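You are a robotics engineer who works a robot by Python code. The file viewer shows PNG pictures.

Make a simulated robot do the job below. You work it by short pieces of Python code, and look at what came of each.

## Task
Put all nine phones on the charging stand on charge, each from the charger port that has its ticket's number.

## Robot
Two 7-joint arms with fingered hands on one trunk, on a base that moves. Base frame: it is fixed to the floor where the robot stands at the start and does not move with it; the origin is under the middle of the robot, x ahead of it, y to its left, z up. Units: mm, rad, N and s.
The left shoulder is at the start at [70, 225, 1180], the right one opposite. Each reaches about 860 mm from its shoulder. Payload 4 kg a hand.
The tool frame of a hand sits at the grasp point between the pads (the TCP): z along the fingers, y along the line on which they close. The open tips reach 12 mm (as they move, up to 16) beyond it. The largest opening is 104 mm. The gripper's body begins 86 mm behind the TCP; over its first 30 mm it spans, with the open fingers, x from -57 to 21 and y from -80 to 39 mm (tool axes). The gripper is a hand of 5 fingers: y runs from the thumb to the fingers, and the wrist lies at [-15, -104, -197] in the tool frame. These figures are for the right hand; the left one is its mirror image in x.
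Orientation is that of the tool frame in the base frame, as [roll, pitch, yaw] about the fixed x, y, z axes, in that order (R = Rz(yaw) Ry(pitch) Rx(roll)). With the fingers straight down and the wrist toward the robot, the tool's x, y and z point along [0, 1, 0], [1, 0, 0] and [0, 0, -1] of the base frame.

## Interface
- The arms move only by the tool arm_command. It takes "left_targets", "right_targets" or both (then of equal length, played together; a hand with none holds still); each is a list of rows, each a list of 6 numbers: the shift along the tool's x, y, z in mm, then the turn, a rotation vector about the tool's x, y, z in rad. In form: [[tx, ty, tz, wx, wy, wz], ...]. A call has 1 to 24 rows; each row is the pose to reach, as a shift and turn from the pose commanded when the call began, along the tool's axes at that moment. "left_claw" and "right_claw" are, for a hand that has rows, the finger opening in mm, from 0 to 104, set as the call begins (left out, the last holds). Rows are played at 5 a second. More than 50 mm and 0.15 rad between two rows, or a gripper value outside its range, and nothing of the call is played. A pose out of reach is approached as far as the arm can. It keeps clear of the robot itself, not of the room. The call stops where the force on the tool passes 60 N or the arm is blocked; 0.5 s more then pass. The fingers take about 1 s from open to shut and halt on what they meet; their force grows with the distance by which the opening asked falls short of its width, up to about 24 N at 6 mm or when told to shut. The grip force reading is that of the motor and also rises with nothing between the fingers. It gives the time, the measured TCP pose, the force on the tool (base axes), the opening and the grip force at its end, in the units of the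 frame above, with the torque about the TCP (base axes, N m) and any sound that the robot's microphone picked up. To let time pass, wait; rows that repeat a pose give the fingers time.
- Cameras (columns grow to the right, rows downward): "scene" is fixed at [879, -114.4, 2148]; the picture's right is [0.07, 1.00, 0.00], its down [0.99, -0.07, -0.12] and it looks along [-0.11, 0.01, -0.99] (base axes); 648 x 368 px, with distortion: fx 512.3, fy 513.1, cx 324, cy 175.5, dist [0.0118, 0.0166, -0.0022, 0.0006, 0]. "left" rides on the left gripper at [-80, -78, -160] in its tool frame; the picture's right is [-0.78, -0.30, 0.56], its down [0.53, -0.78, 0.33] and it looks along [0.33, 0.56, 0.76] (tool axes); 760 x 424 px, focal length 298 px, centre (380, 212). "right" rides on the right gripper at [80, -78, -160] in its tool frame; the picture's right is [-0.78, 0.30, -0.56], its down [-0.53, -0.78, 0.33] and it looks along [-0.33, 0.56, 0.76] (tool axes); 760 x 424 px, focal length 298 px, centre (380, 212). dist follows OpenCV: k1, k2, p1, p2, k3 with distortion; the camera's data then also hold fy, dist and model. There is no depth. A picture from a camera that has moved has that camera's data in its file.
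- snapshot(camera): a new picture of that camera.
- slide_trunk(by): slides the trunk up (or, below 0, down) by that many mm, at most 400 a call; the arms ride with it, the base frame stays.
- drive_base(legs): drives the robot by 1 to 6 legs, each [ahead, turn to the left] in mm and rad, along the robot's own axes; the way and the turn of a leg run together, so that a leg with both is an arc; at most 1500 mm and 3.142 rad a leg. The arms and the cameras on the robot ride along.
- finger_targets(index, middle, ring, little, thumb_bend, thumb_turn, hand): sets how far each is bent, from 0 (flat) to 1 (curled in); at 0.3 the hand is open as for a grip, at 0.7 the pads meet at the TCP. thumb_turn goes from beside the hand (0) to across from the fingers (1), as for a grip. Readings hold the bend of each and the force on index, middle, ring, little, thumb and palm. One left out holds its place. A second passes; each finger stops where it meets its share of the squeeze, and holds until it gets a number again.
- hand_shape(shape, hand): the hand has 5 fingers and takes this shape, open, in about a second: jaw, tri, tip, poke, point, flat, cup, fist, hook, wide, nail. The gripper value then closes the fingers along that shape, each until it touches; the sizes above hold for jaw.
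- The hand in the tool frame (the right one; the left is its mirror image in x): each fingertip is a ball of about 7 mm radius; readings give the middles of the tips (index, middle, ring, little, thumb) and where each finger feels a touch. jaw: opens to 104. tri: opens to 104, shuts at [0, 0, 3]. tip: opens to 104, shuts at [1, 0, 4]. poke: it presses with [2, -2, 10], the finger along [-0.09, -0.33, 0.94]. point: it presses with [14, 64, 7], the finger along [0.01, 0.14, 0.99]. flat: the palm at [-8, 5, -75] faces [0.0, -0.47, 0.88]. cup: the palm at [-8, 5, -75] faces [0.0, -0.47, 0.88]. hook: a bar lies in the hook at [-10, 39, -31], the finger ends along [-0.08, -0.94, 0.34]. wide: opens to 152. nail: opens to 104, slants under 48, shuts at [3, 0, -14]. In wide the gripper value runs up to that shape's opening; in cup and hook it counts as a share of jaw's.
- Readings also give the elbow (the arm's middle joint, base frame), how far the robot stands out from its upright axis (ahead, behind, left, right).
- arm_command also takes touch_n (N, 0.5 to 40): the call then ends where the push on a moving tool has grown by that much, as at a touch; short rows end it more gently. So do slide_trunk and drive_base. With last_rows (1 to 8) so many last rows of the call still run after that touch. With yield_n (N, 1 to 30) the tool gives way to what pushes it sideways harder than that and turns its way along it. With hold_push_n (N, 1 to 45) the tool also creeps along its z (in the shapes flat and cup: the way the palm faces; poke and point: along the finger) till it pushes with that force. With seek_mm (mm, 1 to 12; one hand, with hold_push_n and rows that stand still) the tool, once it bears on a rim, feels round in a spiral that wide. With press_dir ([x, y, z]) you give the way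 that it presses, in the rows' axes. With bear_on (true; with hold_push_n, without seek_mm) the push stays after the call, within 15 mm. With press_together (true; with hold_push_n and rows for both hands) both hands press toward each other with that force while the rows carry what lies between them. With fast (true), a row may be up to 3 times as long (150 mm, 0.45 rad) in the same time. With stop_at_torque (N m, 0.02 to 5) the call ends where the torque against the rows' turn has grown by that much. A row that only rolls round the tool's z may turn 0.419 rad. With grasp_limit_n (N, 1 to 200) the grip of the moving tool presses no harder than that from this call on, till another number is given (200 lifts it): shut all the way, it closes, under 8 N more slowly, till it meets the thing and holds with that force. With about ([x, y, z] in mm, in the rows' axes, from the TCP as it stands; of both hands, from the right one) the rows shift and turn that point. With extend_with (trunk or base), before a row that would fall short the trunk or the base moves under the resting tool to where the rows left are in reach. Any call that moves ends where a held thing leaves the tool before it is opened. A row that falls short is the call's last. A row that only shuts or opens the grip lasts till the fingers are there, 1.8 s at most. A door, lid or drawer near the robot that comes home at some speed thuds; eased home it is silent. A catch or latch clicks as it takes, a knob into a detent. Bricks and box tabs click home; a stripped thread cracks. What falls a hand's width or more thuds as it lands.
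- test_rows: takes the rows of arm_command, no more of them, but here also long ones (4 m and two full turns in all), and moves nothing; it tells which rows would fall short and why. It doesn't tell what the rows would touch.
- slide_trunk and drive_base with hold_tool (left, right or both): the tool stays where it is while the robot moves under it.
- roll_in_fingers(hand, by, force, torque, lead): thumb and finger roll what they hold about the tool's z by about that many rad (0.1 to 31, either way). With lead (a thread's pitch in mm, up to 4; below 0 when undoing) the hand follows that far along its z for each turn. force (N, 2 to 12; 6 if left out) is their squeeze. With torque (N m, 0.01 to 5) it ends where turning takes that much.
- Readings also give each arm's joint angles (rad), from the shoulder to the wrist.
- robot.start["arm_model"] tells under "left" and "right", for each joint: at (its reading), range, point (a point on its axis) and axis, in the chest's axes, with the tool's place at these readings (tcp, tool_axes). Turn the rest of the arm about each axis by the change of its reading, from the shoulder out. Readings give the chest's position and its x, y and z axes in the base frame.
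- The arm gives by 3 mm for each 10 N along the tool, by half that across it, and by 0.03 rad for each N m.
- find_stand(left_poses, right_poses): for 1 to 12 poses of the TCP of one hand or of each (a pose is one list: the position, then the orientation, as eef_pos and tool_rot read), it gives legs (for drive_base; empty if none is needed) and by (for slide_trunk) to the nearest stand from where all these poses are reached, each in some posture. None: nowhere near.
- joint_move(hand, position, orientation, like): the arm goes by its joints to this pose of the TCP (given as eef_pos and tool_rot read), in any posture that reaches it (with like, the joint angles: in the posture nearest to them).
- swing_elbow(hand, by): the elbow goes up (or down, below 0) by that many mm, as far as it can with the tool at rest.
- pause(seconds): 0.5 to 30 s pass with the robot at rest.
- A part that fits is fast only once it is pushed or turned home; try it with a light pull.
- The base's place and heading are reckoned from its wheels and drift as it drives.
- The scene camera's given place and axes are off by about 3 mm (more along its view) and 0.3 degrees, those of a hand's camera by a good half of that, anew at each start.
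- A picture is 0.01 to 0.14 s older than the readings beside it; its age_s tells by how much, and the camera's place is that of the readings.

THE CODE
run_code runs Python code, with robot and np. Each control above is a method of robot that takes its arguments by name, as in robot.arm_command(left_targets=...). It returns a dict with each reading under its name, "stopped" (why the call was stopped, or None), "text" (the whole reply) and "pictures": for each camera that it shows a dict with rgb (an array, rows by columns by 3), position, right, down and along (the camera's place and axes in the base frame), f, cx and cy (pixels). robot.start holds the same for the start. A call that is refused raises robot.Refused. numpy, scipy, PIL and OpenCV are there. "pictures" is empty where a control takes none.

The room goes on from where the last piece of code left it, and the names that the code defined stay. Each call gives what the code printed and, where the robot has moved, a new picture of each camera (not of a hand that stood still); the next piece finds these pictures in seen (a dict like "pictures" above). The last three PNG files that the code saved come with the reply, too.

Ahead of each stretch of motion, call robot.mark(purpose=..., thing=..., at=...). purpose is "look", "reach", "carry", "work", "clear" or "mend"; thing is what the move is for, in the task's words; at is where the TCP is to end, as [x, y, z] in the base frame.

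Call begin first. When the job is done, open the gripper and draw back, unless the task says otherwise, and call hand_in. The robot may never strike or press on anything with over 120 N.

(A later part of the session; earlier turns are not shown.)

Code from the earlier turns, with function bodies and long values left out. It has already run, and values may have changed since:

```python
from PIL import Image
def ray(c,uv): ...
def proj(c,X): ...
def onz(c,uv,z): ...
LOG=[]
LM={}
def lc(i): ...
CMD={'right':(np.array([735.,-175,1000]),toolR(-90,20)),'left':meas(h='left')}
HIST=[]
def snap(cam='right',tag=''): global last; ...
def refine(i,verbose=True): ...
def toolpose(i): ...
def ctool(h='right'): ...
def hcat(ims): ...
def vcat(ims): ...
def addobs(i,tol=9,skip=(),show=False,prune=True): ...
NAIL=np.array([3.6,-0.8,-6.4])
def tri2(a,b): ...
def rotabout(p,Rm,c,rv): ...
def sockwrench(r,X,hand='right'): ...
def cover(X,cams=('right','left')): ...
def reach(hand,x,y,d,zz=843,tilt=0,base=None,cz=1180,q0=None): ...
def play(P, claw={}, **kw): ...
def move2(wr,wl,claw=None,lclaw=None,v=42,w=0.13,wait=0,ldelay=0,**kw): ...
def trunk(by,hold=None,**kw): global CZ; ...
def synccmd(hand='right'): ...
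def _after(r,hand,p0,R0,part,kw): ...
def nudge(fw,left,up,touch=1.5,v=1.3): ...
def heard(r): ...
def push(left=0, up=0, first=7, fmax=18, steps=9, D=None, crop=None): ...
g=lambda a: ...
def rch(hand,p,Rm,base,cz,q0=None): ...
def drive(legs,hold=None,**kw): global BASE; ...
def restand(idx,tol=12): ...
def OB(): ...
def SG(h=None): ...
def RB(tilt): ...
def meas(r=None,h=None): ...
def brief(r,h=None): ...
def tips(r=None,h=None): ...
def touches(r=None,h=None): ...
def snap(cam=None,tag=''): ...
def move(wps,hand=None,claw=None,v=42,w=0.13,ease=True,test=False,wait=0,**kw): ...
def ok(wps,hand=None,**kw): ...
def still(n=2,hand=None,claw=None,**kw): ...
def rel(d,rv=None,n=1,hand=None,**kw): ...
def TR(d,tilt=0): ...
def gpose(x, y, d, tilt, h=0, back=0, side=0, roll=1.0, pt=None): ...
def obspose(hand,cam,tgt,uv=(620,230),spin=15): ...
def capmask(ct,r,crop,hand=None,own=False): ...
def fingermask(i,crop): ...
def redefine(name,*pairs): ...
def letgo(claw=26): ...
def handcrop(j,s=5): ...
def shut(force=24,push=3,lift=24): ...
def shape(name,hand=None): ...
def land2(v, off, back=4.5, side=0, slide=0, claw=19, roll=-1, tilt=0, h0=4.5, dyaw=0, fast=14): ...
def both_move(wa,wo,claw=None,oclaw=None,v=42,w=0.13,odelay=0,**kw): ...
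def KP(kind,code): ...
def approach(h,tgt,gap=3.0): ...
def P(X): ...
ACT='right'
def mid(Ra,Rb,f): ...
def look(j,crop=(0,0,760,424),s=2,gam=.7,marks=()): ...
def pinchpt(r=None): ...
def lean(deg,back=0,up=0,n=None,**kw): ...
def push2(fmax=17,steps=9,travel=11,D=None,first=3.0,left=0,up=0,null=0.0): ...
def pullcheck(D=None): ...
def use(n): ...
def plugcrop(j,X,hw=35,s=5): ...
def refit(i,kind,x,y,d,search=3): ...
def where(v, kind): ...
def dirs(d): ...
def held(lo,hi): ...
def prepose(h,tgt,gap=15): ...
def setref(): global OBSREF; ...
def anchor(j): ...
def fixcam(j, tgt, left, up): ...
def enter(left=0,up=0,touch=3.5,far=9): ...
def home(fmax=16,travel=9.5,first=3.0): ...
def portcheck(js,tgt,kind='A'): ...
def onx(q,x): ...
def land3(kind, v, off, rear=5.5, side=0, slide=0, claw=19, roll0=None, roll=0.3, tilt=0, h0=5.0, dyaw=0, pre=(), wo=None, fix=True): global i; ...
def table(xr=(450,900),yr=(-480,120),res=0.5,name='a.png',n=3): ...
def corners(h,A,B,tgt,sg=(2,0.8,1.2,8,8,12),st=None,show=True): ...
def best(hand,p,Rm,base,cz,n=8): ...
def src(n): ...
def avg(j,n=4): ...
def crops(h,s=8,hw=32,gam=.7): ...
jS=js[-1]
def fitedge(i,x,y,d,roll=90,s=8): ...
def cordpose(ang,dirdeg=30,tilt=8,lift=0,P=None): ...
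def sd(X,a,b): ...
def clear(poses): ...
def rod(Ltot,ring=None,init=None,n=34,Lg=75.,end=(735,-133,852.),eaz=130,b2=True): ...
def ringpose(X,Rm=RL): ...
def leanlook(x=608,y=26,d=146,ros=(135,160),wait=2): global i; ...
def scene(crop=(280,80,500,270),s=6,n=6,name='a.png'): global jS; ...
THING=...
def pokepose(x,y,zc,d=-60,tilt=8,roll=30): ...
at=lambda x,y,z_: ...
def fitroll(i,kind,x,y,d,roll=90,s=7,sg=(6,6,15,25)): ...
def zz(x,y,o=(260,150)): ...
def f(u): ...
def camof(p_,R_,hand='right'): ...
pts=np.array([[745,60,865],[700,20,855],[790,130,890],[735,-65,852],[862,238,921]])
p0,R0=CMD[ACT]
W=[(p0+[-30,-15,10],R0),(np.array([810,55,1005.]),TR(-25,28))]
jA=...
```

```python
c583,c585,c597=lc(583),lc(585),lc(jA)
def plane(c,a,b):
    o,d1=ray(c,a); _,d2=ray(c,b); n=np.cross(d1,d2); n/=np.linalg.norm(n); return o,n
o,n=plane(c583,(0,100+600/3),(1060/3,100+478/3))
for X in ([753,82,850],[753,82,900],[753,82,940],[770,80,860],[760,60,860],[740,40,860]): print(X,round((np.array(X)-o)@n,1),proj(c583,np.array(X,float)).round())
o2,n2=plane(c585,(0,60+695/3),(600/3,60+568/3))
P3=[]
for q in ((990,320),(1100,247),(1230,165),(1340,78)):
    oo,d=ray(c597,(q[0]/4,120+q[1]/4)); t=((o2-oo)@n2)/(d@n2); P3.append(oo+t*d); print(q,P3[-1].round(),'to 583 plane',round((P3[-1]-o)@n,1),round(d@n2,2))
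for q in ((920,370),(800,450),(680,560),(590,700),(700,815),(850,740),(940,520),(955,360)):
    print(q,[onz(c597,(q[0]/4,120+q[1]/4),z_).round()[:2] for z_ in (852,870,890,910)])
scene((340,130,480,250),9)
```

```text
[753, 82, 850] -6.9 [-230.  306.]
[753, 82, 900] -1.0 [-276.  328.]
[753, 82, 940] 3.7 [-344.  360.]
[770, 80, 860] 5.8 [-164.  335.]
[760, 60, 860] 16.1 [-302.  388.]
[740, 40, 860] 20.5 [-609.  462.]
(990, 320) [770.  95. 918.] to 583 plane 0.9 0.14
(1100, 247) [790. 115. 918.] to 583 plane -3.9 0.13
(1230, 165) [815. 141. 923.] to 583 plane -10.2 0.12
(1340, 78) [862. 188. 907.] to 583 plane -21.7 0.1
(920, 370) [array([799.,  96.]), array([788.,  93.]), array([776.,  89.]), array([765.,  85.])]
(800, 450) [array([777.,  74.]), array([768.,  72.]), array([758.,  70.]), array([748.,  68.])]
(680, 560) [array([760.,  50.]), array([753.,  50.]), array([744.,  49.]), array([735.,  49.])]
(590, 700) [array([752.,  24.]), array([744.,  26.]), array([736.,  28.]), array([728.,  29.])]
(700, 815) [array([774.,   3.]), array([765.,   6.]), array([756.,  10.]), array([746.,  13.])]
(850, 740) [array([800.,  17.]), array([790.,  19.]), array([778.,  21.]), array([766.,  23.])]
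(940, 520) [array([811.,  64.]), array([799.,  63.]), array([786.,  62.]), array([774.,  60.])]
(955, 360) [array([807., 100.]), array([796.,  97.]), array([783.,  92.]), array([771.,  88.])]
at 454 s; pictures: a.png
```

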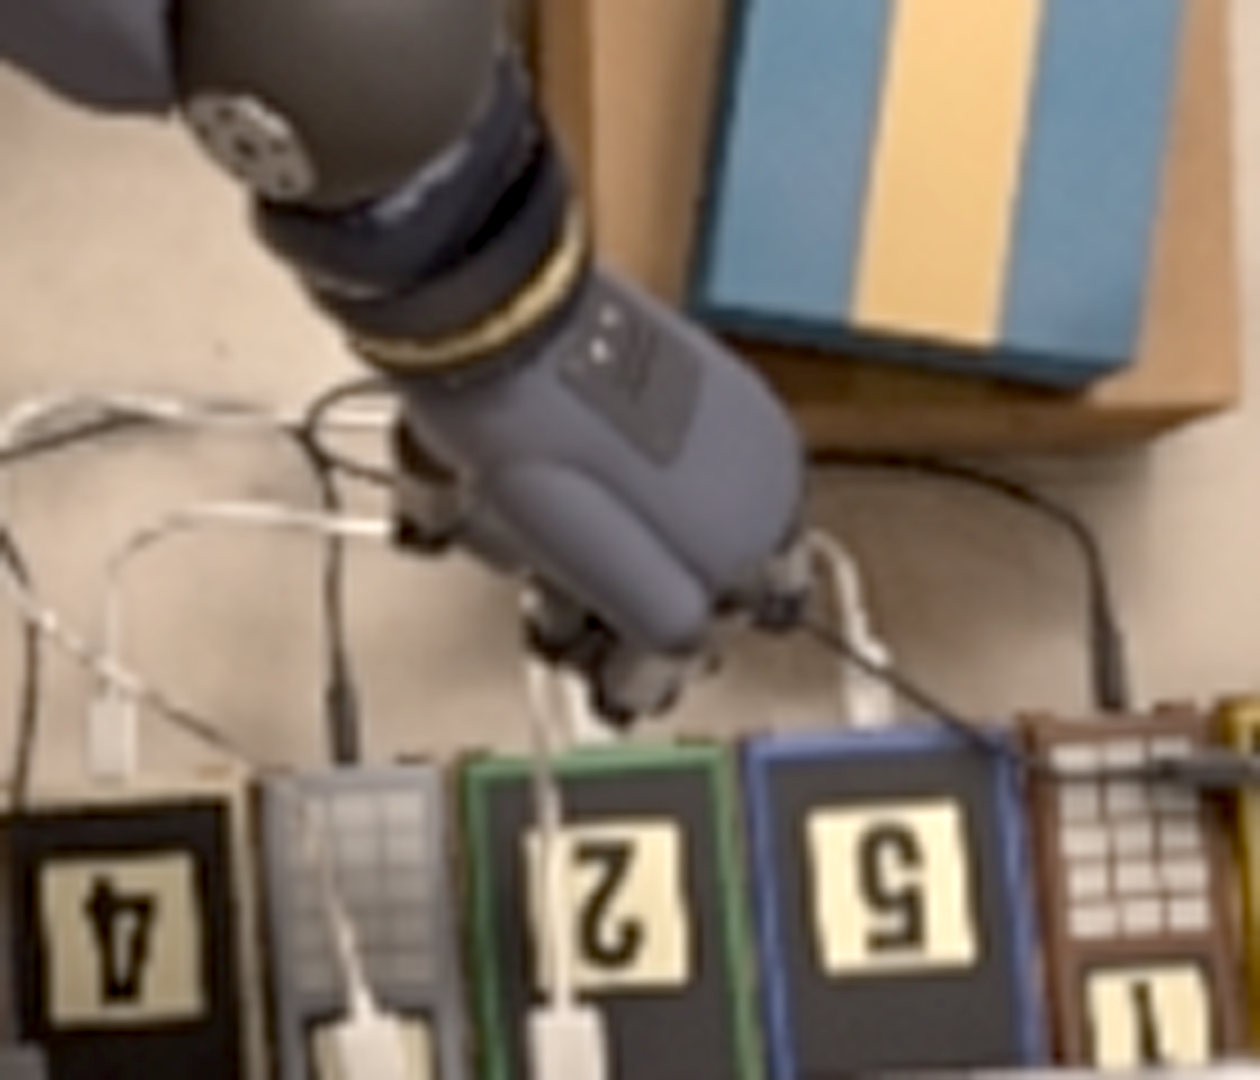

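```python
X=np.array([753,82,900.]); out=[]
for k,e in enumerate(LOG):
    if e['cam']=='scene': continue
    try: c=lc(k)
    except Exception: continue
    d=X-c['position']
    if d@c['along']<20: continue
    u_=proj(c,X)
    if 20<u_[0]<740 and 20<u_[1]<404 and np.linalg.norm(d)<330: out.append((k,e['cam'],e['r']['time'],c['position'].round().astype(int).tolist(),u_.round().astype(int).tolist(),int(np.linalg.norm(d))))
seen_t=set()
for o in out:
    if (o[1],o[2]) in seen_t: continue
    seen_t.add((o[1],o[2])); print(o)
prev=None
for e in HIST:
    w=e.get('right_width'); ff=e.get('right_finger forces')
    if w and 9<w<14.5 and min(ff[0],ff[4])>4 and e['right_eef_pos'][2]>865:
        if prev is None or e['time']-prev>8: print(e['time'],w,ff[0],ff[4],e['right_fingertips'][0],e['right_fingertips'][4],e.get('right_touch'))
        prev=e['time'] if prev is None or e['time']-prev>8 else prev
```

```text
(24, 'right', 42.9, [722, -7, 1082], [305, 225], 205)
(29, 'right', 57.8, [602, 6, 1019], [368, 78], 206)
(30, 'right', 61.2, [603, 9, 1006], [379, 65], 198)
(31, 'right', 64.9, [600, -1, 999], [405, 74], 200)
(32, 'right', 65.9, [600, -1, 999], [404, 75], 200)
(33, 'right', 68.5, [604, -12, 999], [403, 71], 202)
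(34, 'right', 69.8, [614, -37, 1007], [410, 87], 211)
(36, 'right', 72.0, [631, -53, 999], [418, 80], 206)
(37, 'right', 74.8, [630, -52, 999], [420, 82], 207)
(38, 'right', 76.1, [632, -52, 1021], [397, 103], 217)
(39, 'right', 78.3, [741, -184, 1011], [337, 122], 288)
(41, 'right', 81.2, [741, -183, 1012], [337, 123], 288)
(42, 'right', 82.6, [765, -205, 993], [322, 153], 301)
(44, 'right', 83.7, [765, -205, 991], [322, 149], 301)
(46, 'right', 89.0, [637, -46, 1007], [417, 80], 203)
(47, 'right', 91.5, [655, -68, 1004], [430, 81], 207)
(48, 'right', 93.6, [652, -67, 1004], [433, 86], 208)
(49, 'right', 94.5, [652, -67, 1004], [433, 85], 208)
(50, 'right', 95.8, [654, -67, 1026], [411, 104], 219)
(51, 'right', 97.7, [720, -139, 1034], [361, 80], 260)
(53, 'right', 98.5, [720, -139, 1033], [361, 79], 259)
(55, 'right', 99.0, [720, -139, 1033], [362, 79], 260)
(56, 'right', 99.5, [720, -139, 1033], [362, 79], 260)
(57, 'right', 100.0, [720, -139, 1033], [362, 79], 260)
(58, 'right', 100.5, [720, -139, 1033], [362, 79], 260)
(61, 'right', 101.8, [740, -154, 1031], [368, 88], 270)
(63, 'right', 103.3, [743, -154, 1032], [365, 86], 270)
(65, 'right', 104.2, [744, -154, 1032], [365, 86], 270)
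(67, 'right', 105.3, [745, -154, 1033], [364, 86], 270)
(69, 'right', 108.1, [737, -153, 1032], [370, 92], 270)
(71, 'right', 112.1, [661, -80, 1005], [444, 93], 214)
(73, 'right', 114.0, [663, -85, 1000], [436, 88], 214)
(74, 'right', 115.7, [662, -85, 1000], [436, 89], 214)
(75, 'right', 116.6, [663, -86, 1000], [434, 87], 215)
(76, 'right', 117.9, [662, -84, 1023], [414, 111], 226)
(77, 'right', 119.5, [724, -158, 1020], [352, 101], 269)
(84, 'right', 120.5, [733, -165, 1021], [336, 103], 276)
(86, 'right', 121.4, [735, -164, 1019], [336, 101], 274)
(88, 'right', 123.5, [737, -164, 1019], [333, 98], 273)
(90, 'right', 124.2, [738, -165, 1019], [334, 99], 274)
(92, 'right', 124.4, [739, -164, 1019], [333, 99], 274)
(94, 'right', 124.9, [740, -163, 1020], [331, 99], 273)
(96, 'right', 125.3, [740, -163, 1020], [331, 99], 273)
(102, 'right', 125.9, [740, -159, 1024], [336, 92], 271)
(104, 'right', 126.3, [740, -159, 1024], [335, 92], 271)
(106, 'right', 126.9, [742, -161, 1025], [335, 91], 273)
(108, 'right', 127.6, [743, -159, 1023], [334, 89], 270)
(112, 'right', 128.4, [745, -160, 1024], [331, 87], 271)
(114, 'right', 128.7, [745, -159, 1024], [331, 87], 271)
(118, 'right', 130.0, [743, -160, 1024], [332, 88], 271)
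(120, 'right', 130.6, [741, -160, 1024], [334, 89], 272)
(123, 'right', 131.2, [742, -160, 1023], [335, 90], 271)
(125, 'left', 134.7, [605, 70, 1081], [650, 370], 233)
(138, 'right', 160.0, [757, -68, 1061], [345, 147], 220)
(139, 'left', 160.0, [606, 70, 1080], [648, 370], 232)
(140, 'right', 161.1, [765, -67, 1061], [329, 132], 220)
(141, 'left', 161.1, [606, 70, 1080], [649, 370], 232)
(142, 'right', 161.9, [766, -66, 1061], [327, 133], 218)
(143, 'left', 161.9, [605, 70, 1080], [648, 370], 232)
(144, 'right', 165.5, [777, -66, 1061], [314, 124], 220)
(145, 'left', 165.5, [604, 70, 1080], [648, 369], 233)
(146, 'left', 166.9, [606, 68, 1079], [647, 373], 232)
(147, 'right', 166.9, [773, -67, 1061], [319, 126], 220)
(149, 'left', 171.2, [606, 68, 1079], [647, 372], 232)
(160, 'left', 198.7, [741, 166, 1054], [465, 231], 175)
(162, 'left', 199.9, [758, 162, 1058], [491, 222], 177)
(164, 'left', 200.8, [762, 162, 1059], [496, 219], 178)
(166, 'left', 206.7, [778, 161, 1060], [524, 208], 180)
(169, 'left', 210.2, [763, 164, 1054], [495, 213], 174)
(171, 'left', 212.2, [763, 165, 1055], [494, 211], 176)
(172, 'left', 214.1, [767, 162, 1054], [503, 212], 174)
(181, 'right', 235.3, [756, -28, 1087], [124, 78], 217)
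(183, 'right', 236.6, [767, -31, 1083], [84, 43], 215)
(185, 'right', 238.8, [771, -30, 1081], [75, 33], 214)
(188, 'right', 239.4, [773, -31, 1082], [71, 28], 215)
(189, 'right', 240.0, [774, -31, 1082], [69, 26], 215)
(190, 'right', 240.4, [775, -32, 1082], [68, 25], 215)
(191, 'right', 240.9, [775, -32, 1080], [71, 21], 213)
(192, 'right', 241.3, [775, -32, 1079], [71, 21], 213)
(282, 'right', 320.9, [762, -80, 1093], [175, 45], 252)
(402, 'left', 360.1, [779, -44, 1155], [582, 375], 285)
(403, 'left', 361.4, [770, -42, 1138], [571, 383], 268)
(404, 'left', 362.9, [770, -42, 1138], [571, 381], 268)
(405, 'left', 364.6, [772, -43, 1133], [575, 388], 264)
(406, 'left', 365.7, [772, -43, 1133], [575, 387], 264)
(471, 'right', 398.2, [726, 63, 1039], [229, 349], 143)
(479, 'right', 401.1, [743, 72, 1052], [189, 352], 152)
(481, 'right', 401.9, [744, 72, 1051], [185, 351], 151)
(483, 'right', 403.6, [747, 73, 1050], [177, 350], 150)
(486, 'right', 404.2, [749, 71, 1049], [174, 342], 149)
(487, 'right', 404.8, [750, 72, 1049], [172, 344], 149)
(488, 'right', 405.3, [752, 71, 1051], [167, 342], 151)
(489, 'right', 405.9, [755, 71, 1049], [160, 337], 149)
(490, 'right', 406.5, [757, 70, 1050], [154, 333], 150)
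(493, 'right', 412.4, [619, -98, 1128], [255, 53], 319)
(504, 'right', 416.7, [555, -81, 970], [245, 48], 266)
(529, 'right', 422.8, [552, -80, 962], [252, 38], 265)
(533, 'right', 426.1, [542, -86, 952], [263, 28], 274)
(544, 'right', 429.1, [580, -62, 946], [253, 24], 229)
(547, 'right', 431.7, [487, -104, 947], [292, 32], 328)
(597, 'right', 453.6, [649, 46, 1105], [204, 213], 233)
231.5 10.4 9.2 9.2 [3.3, 11.7, -13.1] [1.5, -14.4, -15.5] [[1.9, 7.0, -11.7], None, None, None, [0.9, -8.8, -11.9]]
240.0 10.2 20.6 20.9 [4.0, 12.1, -12.9] [3.0, -14.0, -14.5] [[0.8, 7.7, -9.0], None, [-35.8, 15.1, -33.3], None, [0.5, -8.2, -9.5]]
256.8 10.6 9.3 9.2 [4.1, 12.1, -12.6] [3.1, -13.2, -15.3] [[2.4, 7.5, -11.2], None, None, None, [1.1, -9.7, -10.5]]
265.2 9.5 21.1 22.6 [4.0, 12.5, -12.6] [3.6, -14.6, -15.2] [[2.3, 6.9, -8.3], None, None, None, [0.4, -9.4, -7.6]]
316.0 9.1 10.3 10.2 [3.2, 12.7, -13.0] [2.9, -14.9, -14.2] [[0.5, 6.2, -10.2], None, None, None, [1.0, -8.8, -9.7]]
445.4 10.1 9.0 8.7 [3.7, 12.0, -13.0] [3.8, -13.5, -15.4] [[2.3, 6.8, -10.8], None, None, None, [2.5, -8.8, -12.7]]
at 454 s; pictures: none, as the robot has not moved
```

```python
ims=[]
for k in (46,138,189,544):
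    c=lc(k); u_=proj(c,X).round().astype(int); u_=np.clip(u_,[70,70],[690,354]); ims.append(look(k,(u_[0]-70,u_[1]-70,u_[0]+70,u_[1]+70),4,gam=.55,marks=[X]))
Image.fromarray(vcat([hcat(ims[:2]),hcat(ims[2:])])).save('s.png')
Image.fromarray(look(597,(180,170,280,270),10,gam=.5)).save('t.png')
Image.fromarray(look(582,(0,0,420,250),3,gam=.55)).save('o.png')
```

```text
at 454 s; pictures: s.png, t.png, o.png
```

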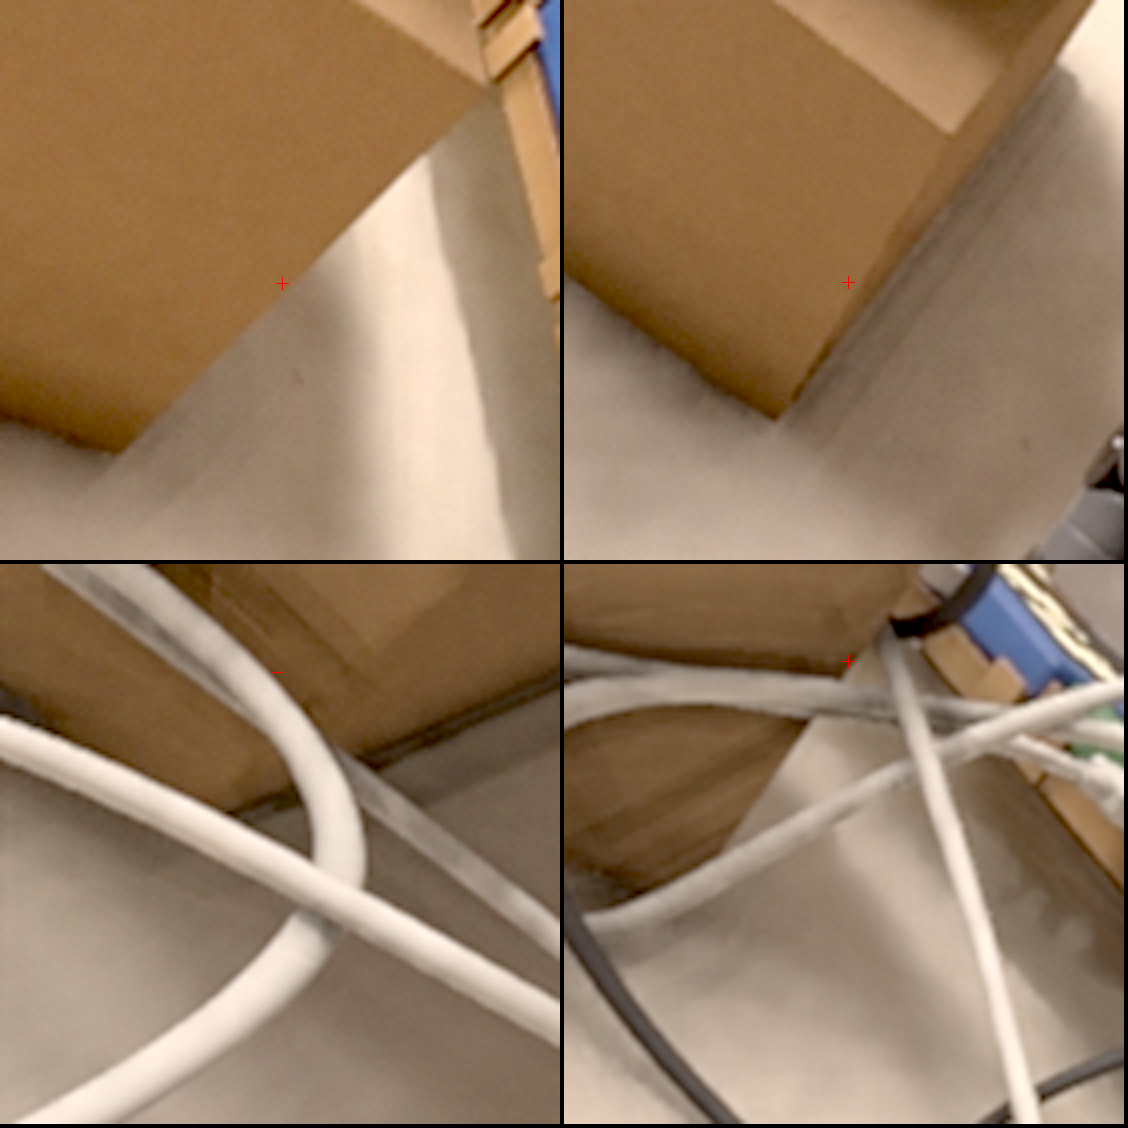

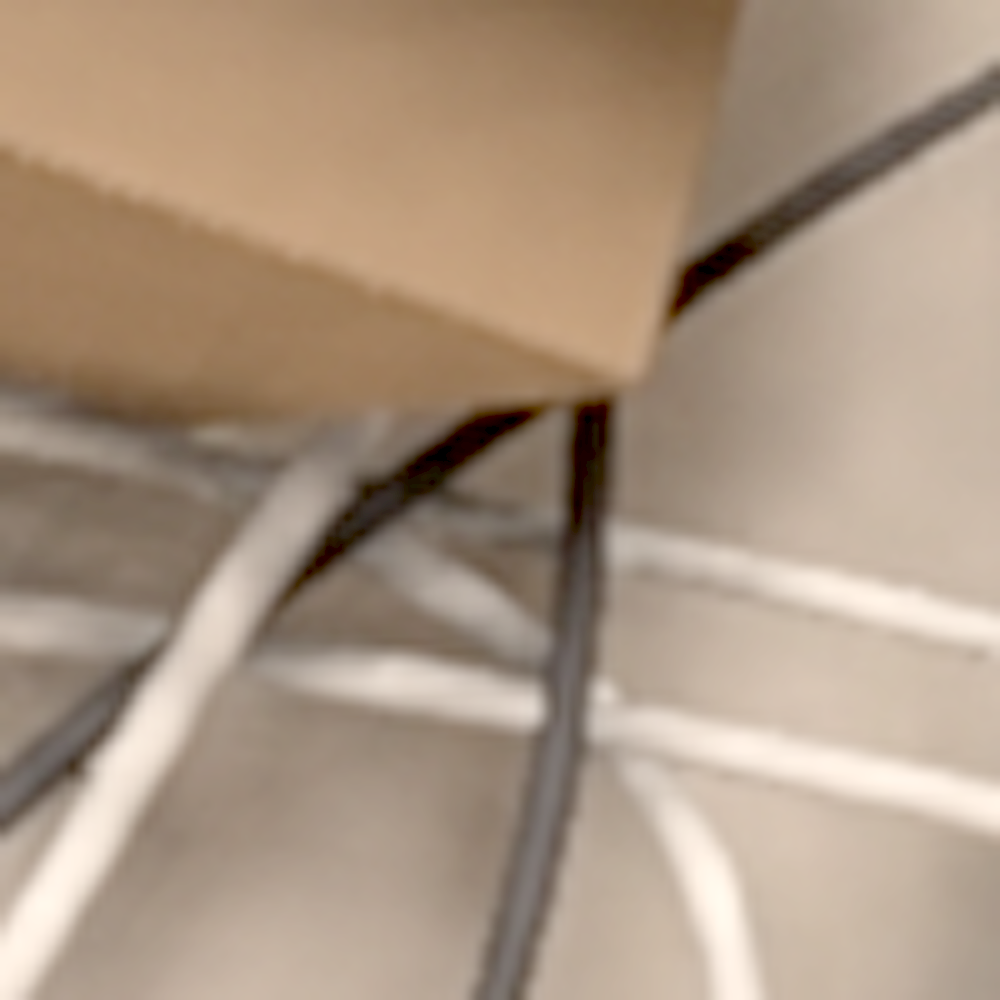

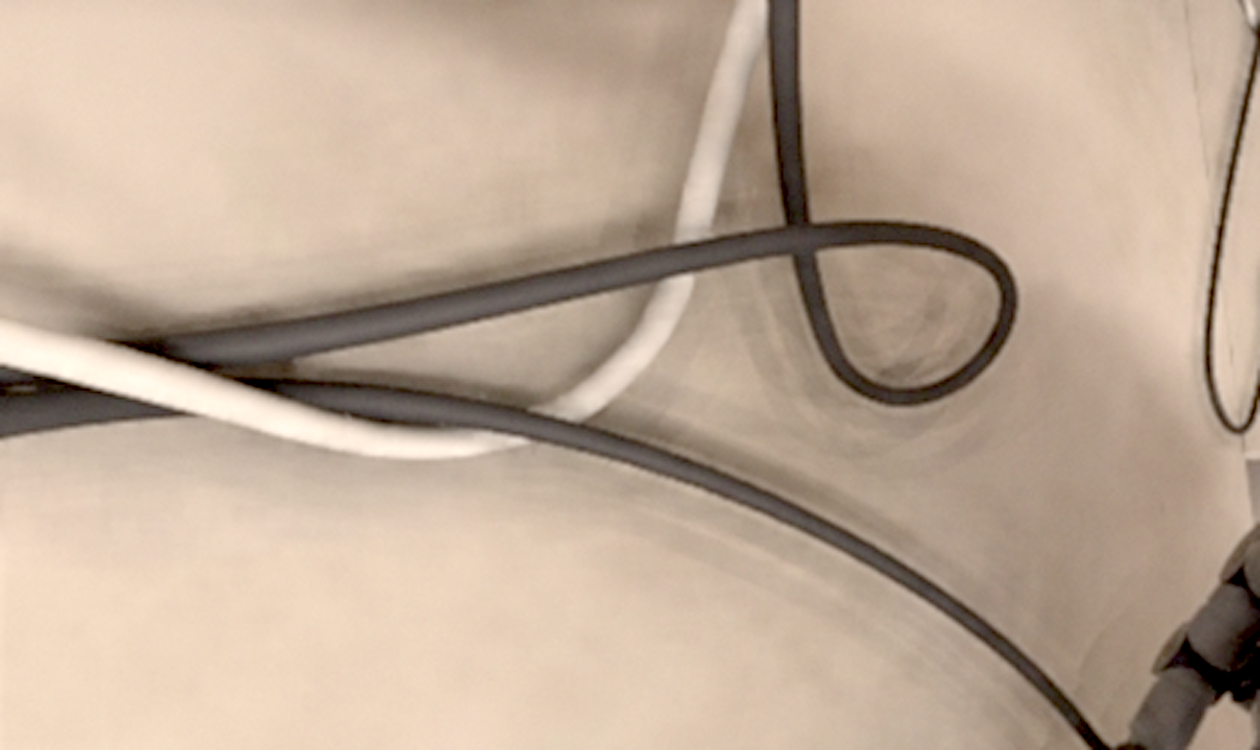

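```python
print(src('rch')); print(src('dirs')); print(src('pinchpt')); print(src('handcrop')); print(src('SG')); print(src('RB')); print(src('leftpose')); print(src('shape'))
ZT0=849.7; ZP=913.6
ZT=ZP
u3,im=fitroll(585,'A',862,238,87,roll=-88); u4,im2=fitroll(597,'A',*u3); 
Image.fromarray(hcat([im,im2])).save('s.png')
ACT='left'
for tl in (28,34):
    pg,Rg=gpose(873,238,87,tl,back=1.5)
    W=[(np.array([880,270,1040.]),mid(CMD['left'][1],Rg,.6)),(pg+[0,0,40],Rg),(pg,Rg)]
    print(tl,pg,ok(W),'cam',(pg+Rg@[-80,-78,-160]).round(),'wrist',(pg+Rg@[15,-104,-197]).round())
ACT='right'; ZT=ZT0
po,Ro=obspose('right',(705,122,1100),LM['p1']+[-16,0,0]); print(po,ok([(po,Ro)]),(po+Ro@[-15,-104,-197]).round())
```

```text
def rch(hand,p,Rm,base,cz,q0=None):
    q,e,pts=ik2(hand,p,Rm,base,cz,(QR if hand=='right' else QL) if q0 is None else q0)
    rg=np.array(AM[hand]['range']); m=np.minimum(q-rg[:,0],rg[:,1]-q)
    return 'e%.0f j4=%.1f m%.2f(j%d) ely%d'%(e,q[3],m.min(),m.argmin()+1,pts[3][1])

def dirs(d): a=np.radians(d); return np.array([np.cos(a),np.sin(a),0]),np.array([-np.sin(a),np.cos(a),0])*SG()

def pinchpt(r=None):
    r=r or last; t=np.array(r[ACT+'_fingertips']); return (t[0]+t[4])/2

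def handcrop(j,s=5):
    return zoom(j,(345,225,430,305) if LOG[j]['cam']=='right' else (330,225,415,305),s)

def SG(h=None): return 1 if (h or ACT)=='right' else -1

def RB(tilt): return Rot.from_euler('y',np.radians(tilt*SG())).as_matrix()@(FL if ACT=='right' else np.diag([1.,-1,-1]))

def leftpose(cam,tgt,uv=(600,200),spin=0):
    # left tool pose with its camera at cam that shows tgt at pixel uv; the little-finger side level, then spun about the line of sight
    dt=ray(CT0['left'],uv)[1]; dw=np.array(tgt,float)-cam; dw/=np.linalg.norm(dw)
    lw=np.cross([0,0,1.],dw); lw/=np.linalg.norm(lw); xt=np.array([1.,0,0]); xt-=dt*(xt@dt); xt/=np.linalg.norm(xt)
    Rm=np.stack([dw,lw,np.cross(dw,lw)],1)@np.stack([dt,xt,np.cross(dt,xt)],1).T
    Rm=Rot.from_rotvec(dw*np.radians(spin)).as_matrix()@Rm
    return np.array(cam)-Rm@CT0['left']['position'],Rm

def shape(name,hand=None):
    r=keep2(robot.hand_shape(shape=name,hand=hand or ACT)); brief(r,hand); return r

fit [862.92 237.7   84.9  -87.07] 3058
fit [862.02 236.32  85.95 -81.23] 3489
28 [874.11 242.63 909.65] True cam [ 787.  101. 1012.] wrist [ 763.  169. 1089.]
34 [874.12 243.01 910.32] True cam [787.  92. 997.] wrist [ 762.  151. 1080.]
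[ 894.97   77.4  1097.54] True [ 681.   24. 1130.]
at 454 s; pictures: scene, s.png
```

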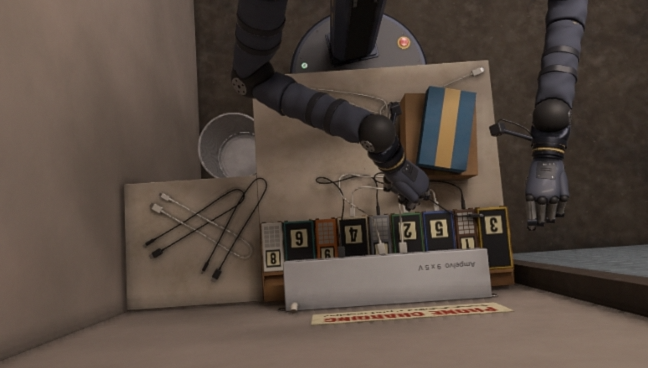

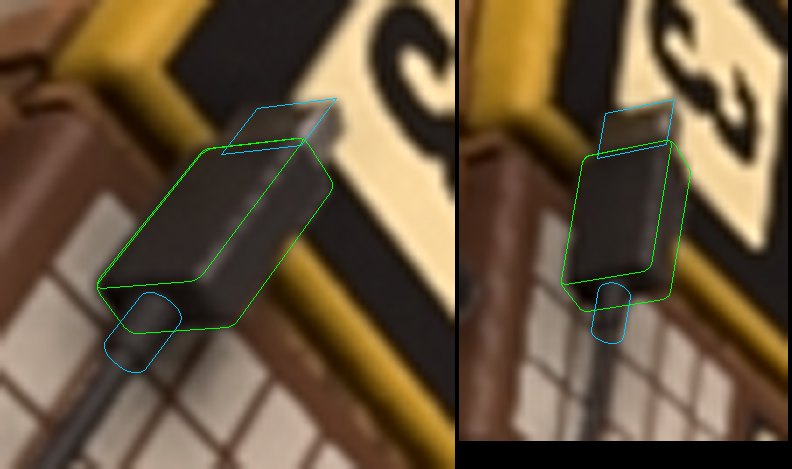

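```python
c=lc(597); b=onz(c,(890/4,120+158/4),940); print('blue bottom corner',b)
for zz_ in (975,985,995,1005): print(zz_,onz(c,(1090/4,120+108/4),zz_).round())
print('brown top corner',onz(c,(975/4,120+357/4),940))
cs=lc(jS)
for q in ((697,310),(1130,362)): print([onz(cs,(340+q[0]/9,130+q[1]/9),z_).round() for z_ in (985,1000)])
Image.fromarray(look(591,(470,105,560,165),12,gam=.7)).save('s.png')
print(np.array(last['left_elbow']))
```

```text
blue bottom corner [735.9  107.73 940.  ]
975 [742. 112. 975.]
985 [735. 107. 985.]
995 [728. 102. 995.]
1005 [ 720.   97. 1005.]
brown top corner [754.93  82.96 940.  ]
[array([738., 103., 985.]), array([ 740.,  100., 1000.])]
[array([760., 211., 985.]), array([ 761.,  207., 1000.])]
[ 386.7  443.6 1085.2]
at 454 s; pictures: s.png
```

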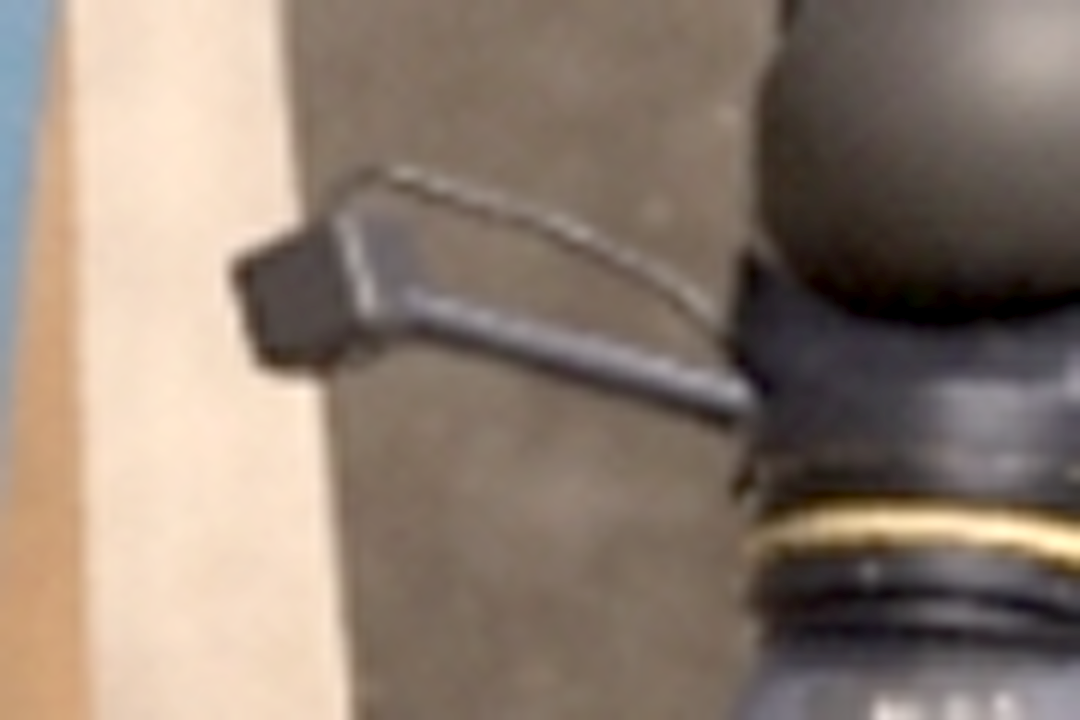

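```python
ACT='left'; ZT=ZP; CMD['left']=(synccmd('left'),CMD['left'][1])
vE=np.array([862.5,237,85.5]); dv,lv=dirs(vE[2])
ps,Rs=gpose(*vE,28,h=9,back=1.5,side=5,roll=0.3)
WA=[(np.array([885,285,1050.]),mid(CMD['left'][1],Rs,.5)),(ps+[0,8,60],Rs),(ps+[0,0,24],Rs)]
pso=po+[-15,-190,5]
WO=[(np.array([840,-40,1060.]),mid(CMD['right'][1],Ro,.5)),(pso,Ro)]
print(ps,ok(WA),ok(WO,'right'))
if ok(WA) and ok(WO,'right'):
    robot.mark(purpose='mend',thing='fallen '+THING,at=ps.round(0).tolist())
    r=both_move(WA,WO,claw=26,oclaw=18,v=36)
    i=snap(); avg(i,3); addobs(i); refine(i); u5,im=fitroll(i,'A',*vE,roll=-87); e=where(u5[:3],'A'); pv,Rv=toolpose(i); off=pv-CMD[ACT][0]; print(off)
    Image.fromarray(im).save('s.png')
```

```text
cmd-meas [-1.   1.2 -0.8] my cmd-meas [-0.4  0.5 -0.5]
[868.67 241.21 918.64] True True
l t 456.1  pos [868.5, 243.2, 940.8] F [0.5, -0.5, -0.5] w 26.2 ff 0.0 0.0
r t 456.1  pos [881.7, -112.0, 1098.3] F [0.1, -0.3, 0.0] w 18.5 ff 0.0 0.0
diff 2.04
pic 608 ['p1', 'p2', 't5', 't1'] shift [0.3 0.5 0.3] rot [-1.4  0.6 -0.8] rms 0.29
fit [862.32 236.07  86.38 -82.54] 6321
pads from rear, side, height [13.   7.7 39.8]
[ 2.21  3.56 -1.08]
at 456 s; pictures: scene, right, left, s.png
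```

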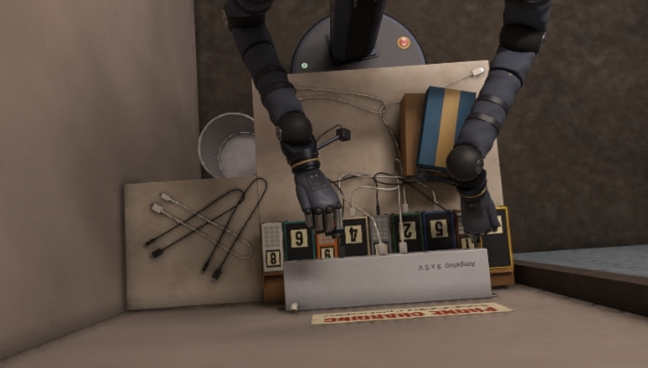

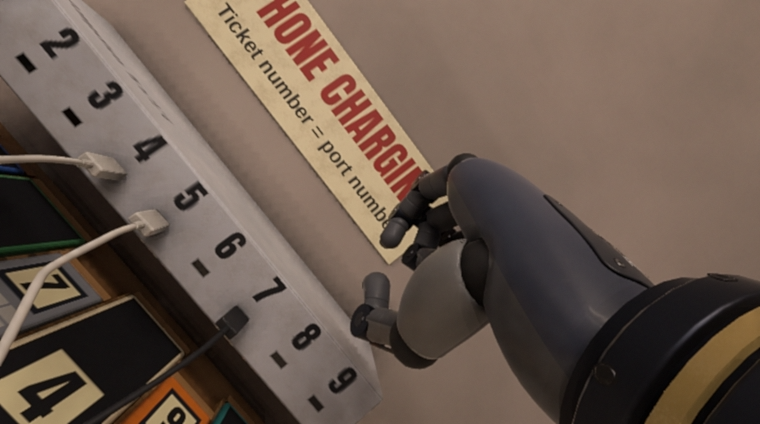

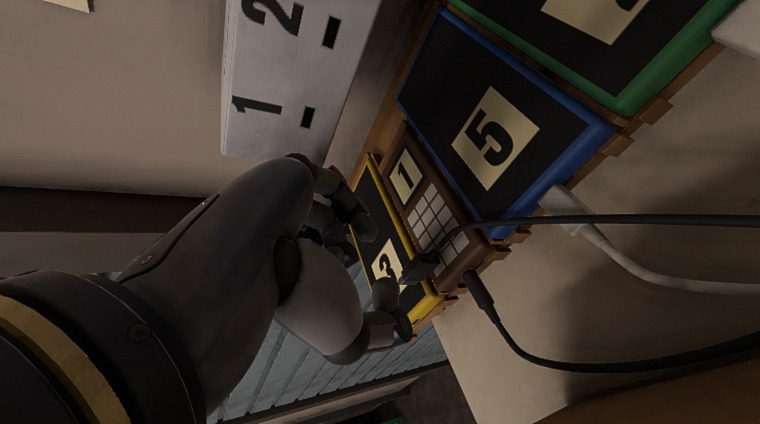

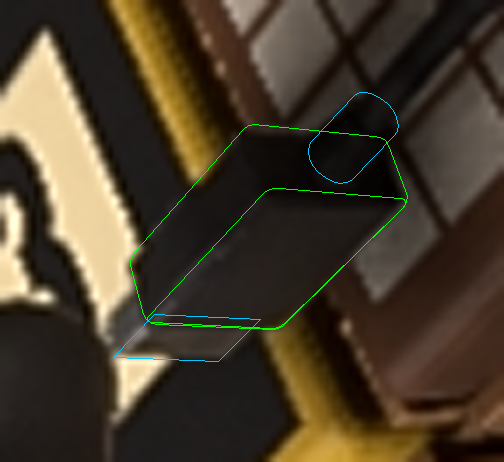

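```python
vE=u5[:3]; dv,lv=dirs(vE[2])
ps,Rs=gpose(*vE,28,h=10,back=-1.0,side=3,roll=0.3); ps-=off*[1,1,0]; ps-=2*dv
print(ps-CMD[ACT][0])
r=move([(ps+[0,0,10],Rs),(ps,Rs),(ps+4*lv,Rs),(ps+15*lv,Rs)],v=5,ease=False,touch_n=3); tips(); touches()
i=snap(); avg(i,3); addobs(i); refine(i,False); u6,im=fitroll(i,'A',*(vE+np.r_[11*lv[:2],0]),roll=0); e=where(u6[:3],'A')
Image.fromarray(hcat([im,look(i,(340,200,480,320),4,gam=.55)])).save('s.png')
```

```text
[ -4.42  -3.77 -23.  ]
l t 458.1  pos [880.2, 237.0, 918.8] F [-0.1, -0.5, -0.1] w 26.2 ff 0.0 0.0
tips [ -1.5  20.7 -13.8] [ -1.4 -20.9 -14.8]
touch None
diff 4.6
fit [872.71 232.94  70.24 -51.33] 1859
pads from rear, side, height [12.2  8.5 18. ]
at 459 s; pictures: scene, left, s.png
```

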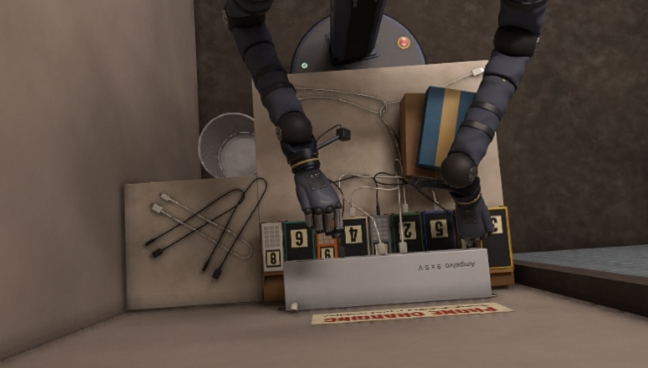

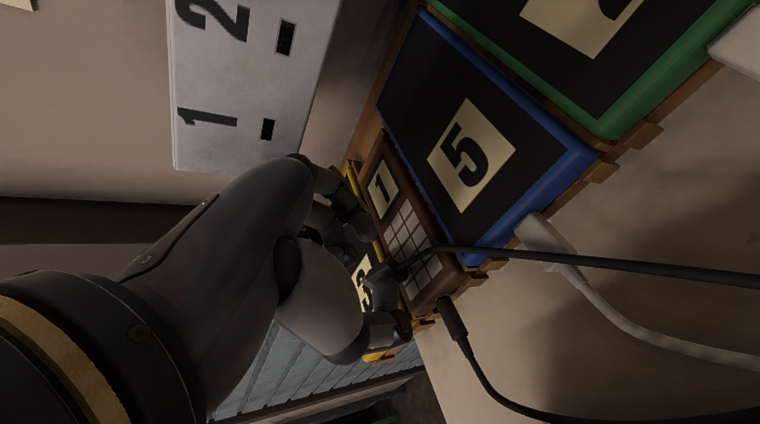

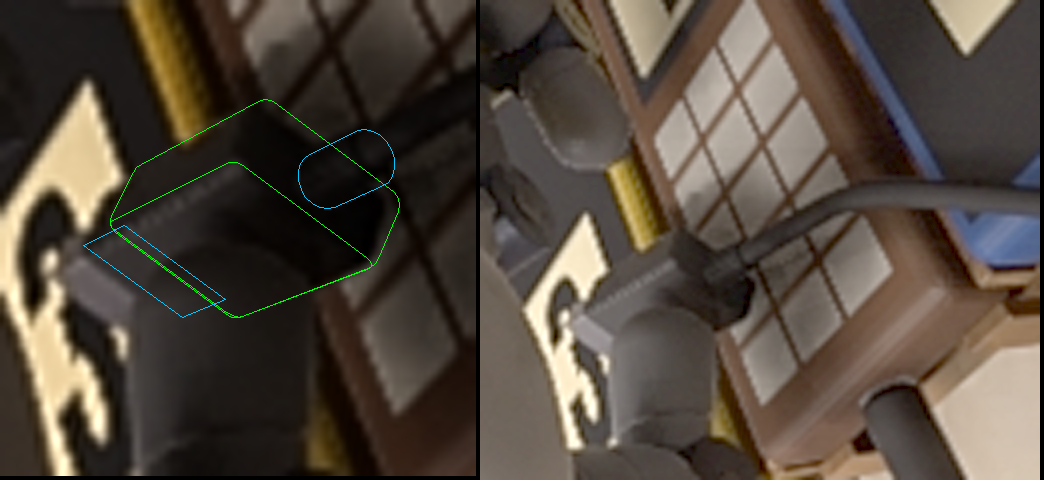

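```python
scene((400,140,520,270),8)
cs=lc(jS); pv,Rv=toolpose(i)
Image.fromarray(look(jS,(400,140,520,270),8,gam=.6,marks=[pv+Rv@np.array(q,float) for q in ([0,41,-90],[0,45,-45],[-80,-78,-160],[0,0,0])]+[[934,213,1035],[934,213,975]])).save('a.png')
Image.fromarray(look(i,(340,200,520,330),7,gam=.5)).save('s.png')
print([ (pv+Rv@np.array(q,float)).round() for q in ([0,41,-90],[0,45,-45],[-80,-78,-160])])
```

```text
[array([919., 193., 999.]), array([925., 214., 960.]), array([ 793.,   97., 1022.])]
at 459 s; pictures: a.png, s.png
```

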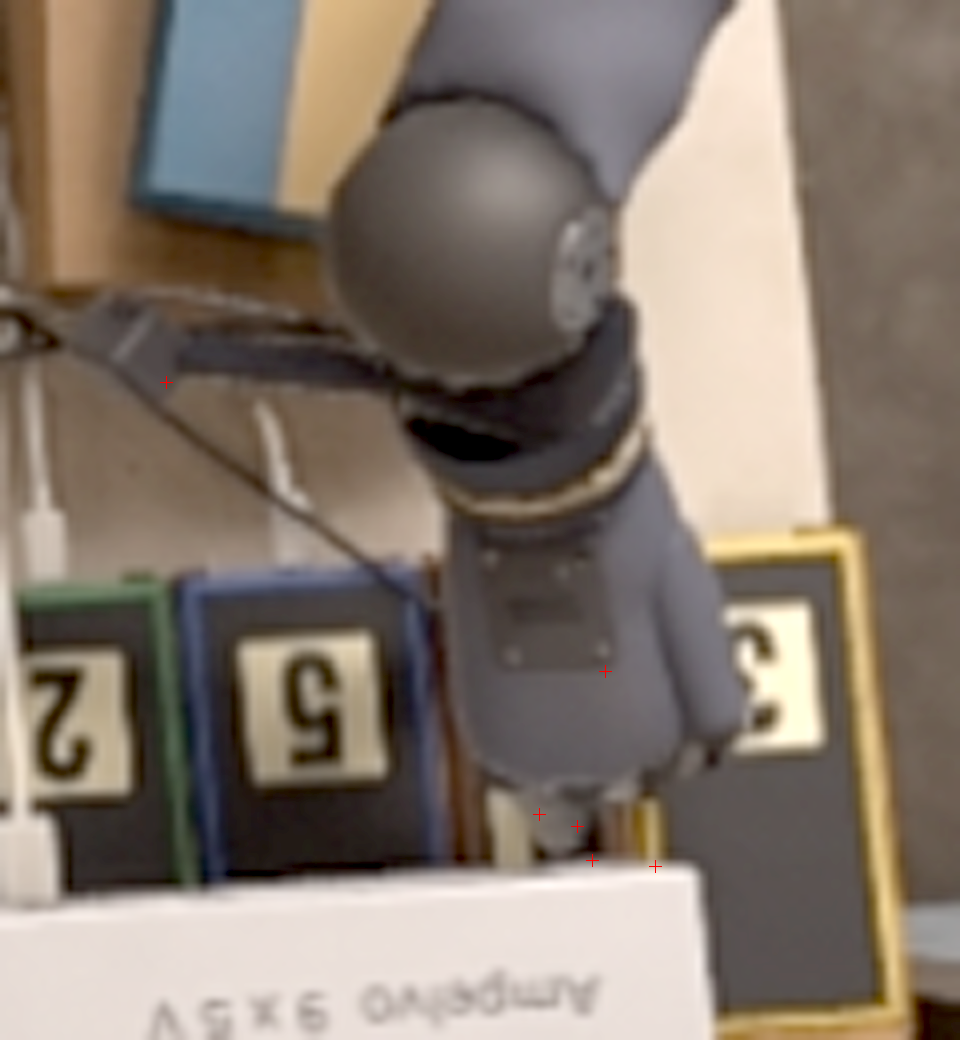

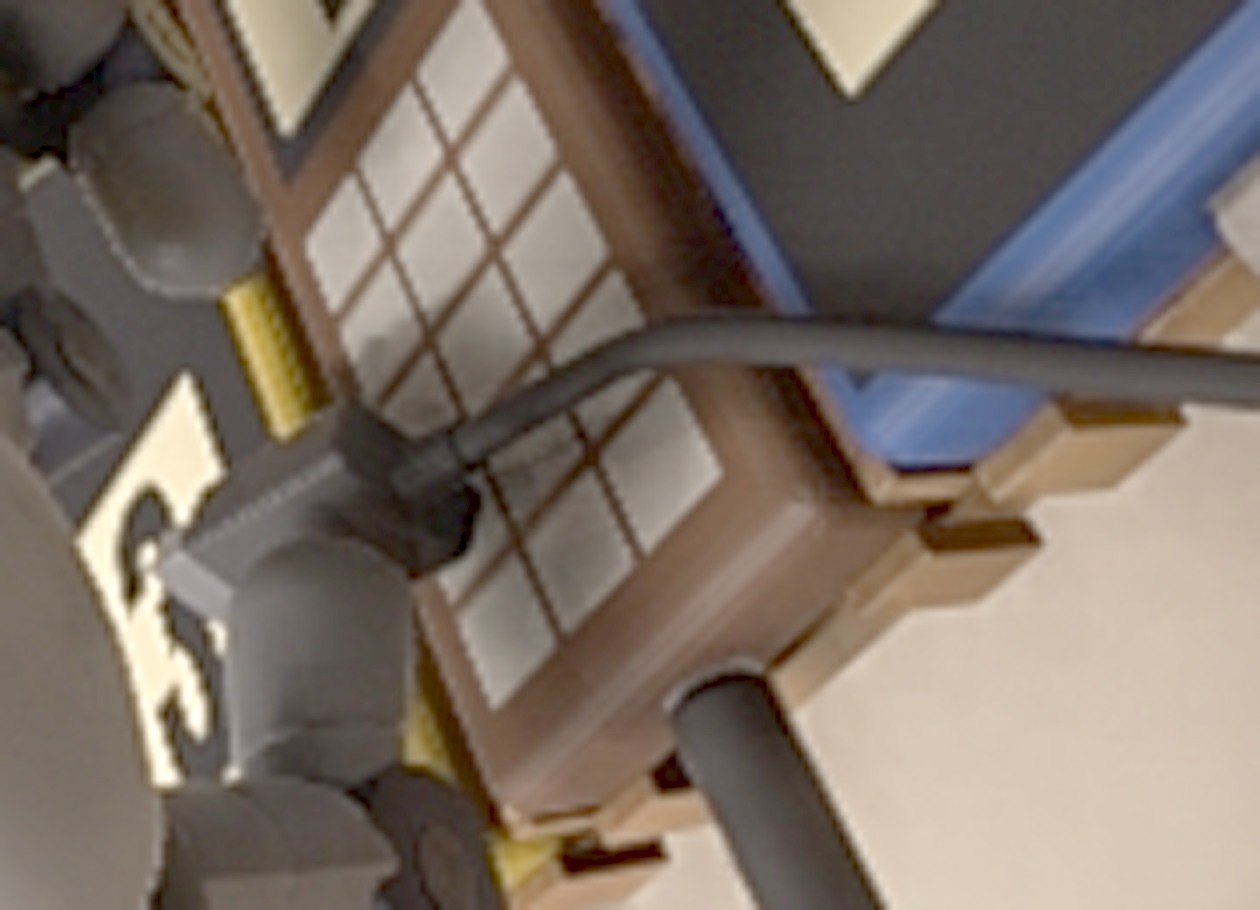

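```python
pv,Rv=toolpose(i); off=pv-CMD[ACT][0]; print(off, (pv+Rv@(NAIL*[-1,1,1])).round(1))
W=[]
for (x,y,d,hd_,sd_,hh) in ((876,231.5,64,74,9.5,9.2),(880,228.5,57,62,10.5,8.8),(884,225,50,53,11,8.3)):
    dv,lv=dirs(d); nail=np.array([x,y,0])-2*dv+(sd_-13)*lv; dv2,lv2=dirs(hd_); cen=nail+13*lv2
    p_,R_=gpose(cen[0],cen[1],hd_,27,h=hh,roll=0.3); W.append((p_-off,R_)); print(nail.round(1),(p_-off).round(1),(p_+R_@[-80,-78,-160]).round())
print(CMD[ACT][0])
if ok(W):
    r=move(W,v=4,w=0.07,ease=False,touch_n=2.5); tips(); touches()
    i=snap(); avg(i,3); addobs(i); refine(i,False); u6,im=fitroll(i,'A',884,225,52,roll=-5); e=where(u6[:3],'A')
    Image.fromarray(hcat([im,look(i,(340,200,480,320),5,gam=.55)])).save('s.png')
```

```text
[2.28 1.95 0.11] [880.3 232.3 923.7]
[872.  231.2   0. ] [884.7 231.4 918.6] [ 772.  117. 1025.]
[876.8 228.2   0. ] [889.6 225.1 918.2] [ 755.  137. 1024.]
[881.2 224.8   0. ] [893.6 219.4 917.7] [ 747.  154. 1024.]
[879.22 236.49 919.64]
l t 461.6 stopped in row 9 touch pos [893.1, 221.8, 918.0] F [0.2, 0.6, 1.7] w 26.6 ff 0.1 0.7
tips [ -1.5  20.7 -13.8] [ -1.4 -20.9 -14.8]
touch [(4, [-7.5, -15.7, -8.5], [874, 223, 922])]
diff 4.65
fit [878.77 227.13  60.57  59.16] 531
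pads from rear, side, height [ 6.8 14.8 17.4]
at 462 s; pictures: scene, left, s.png
```

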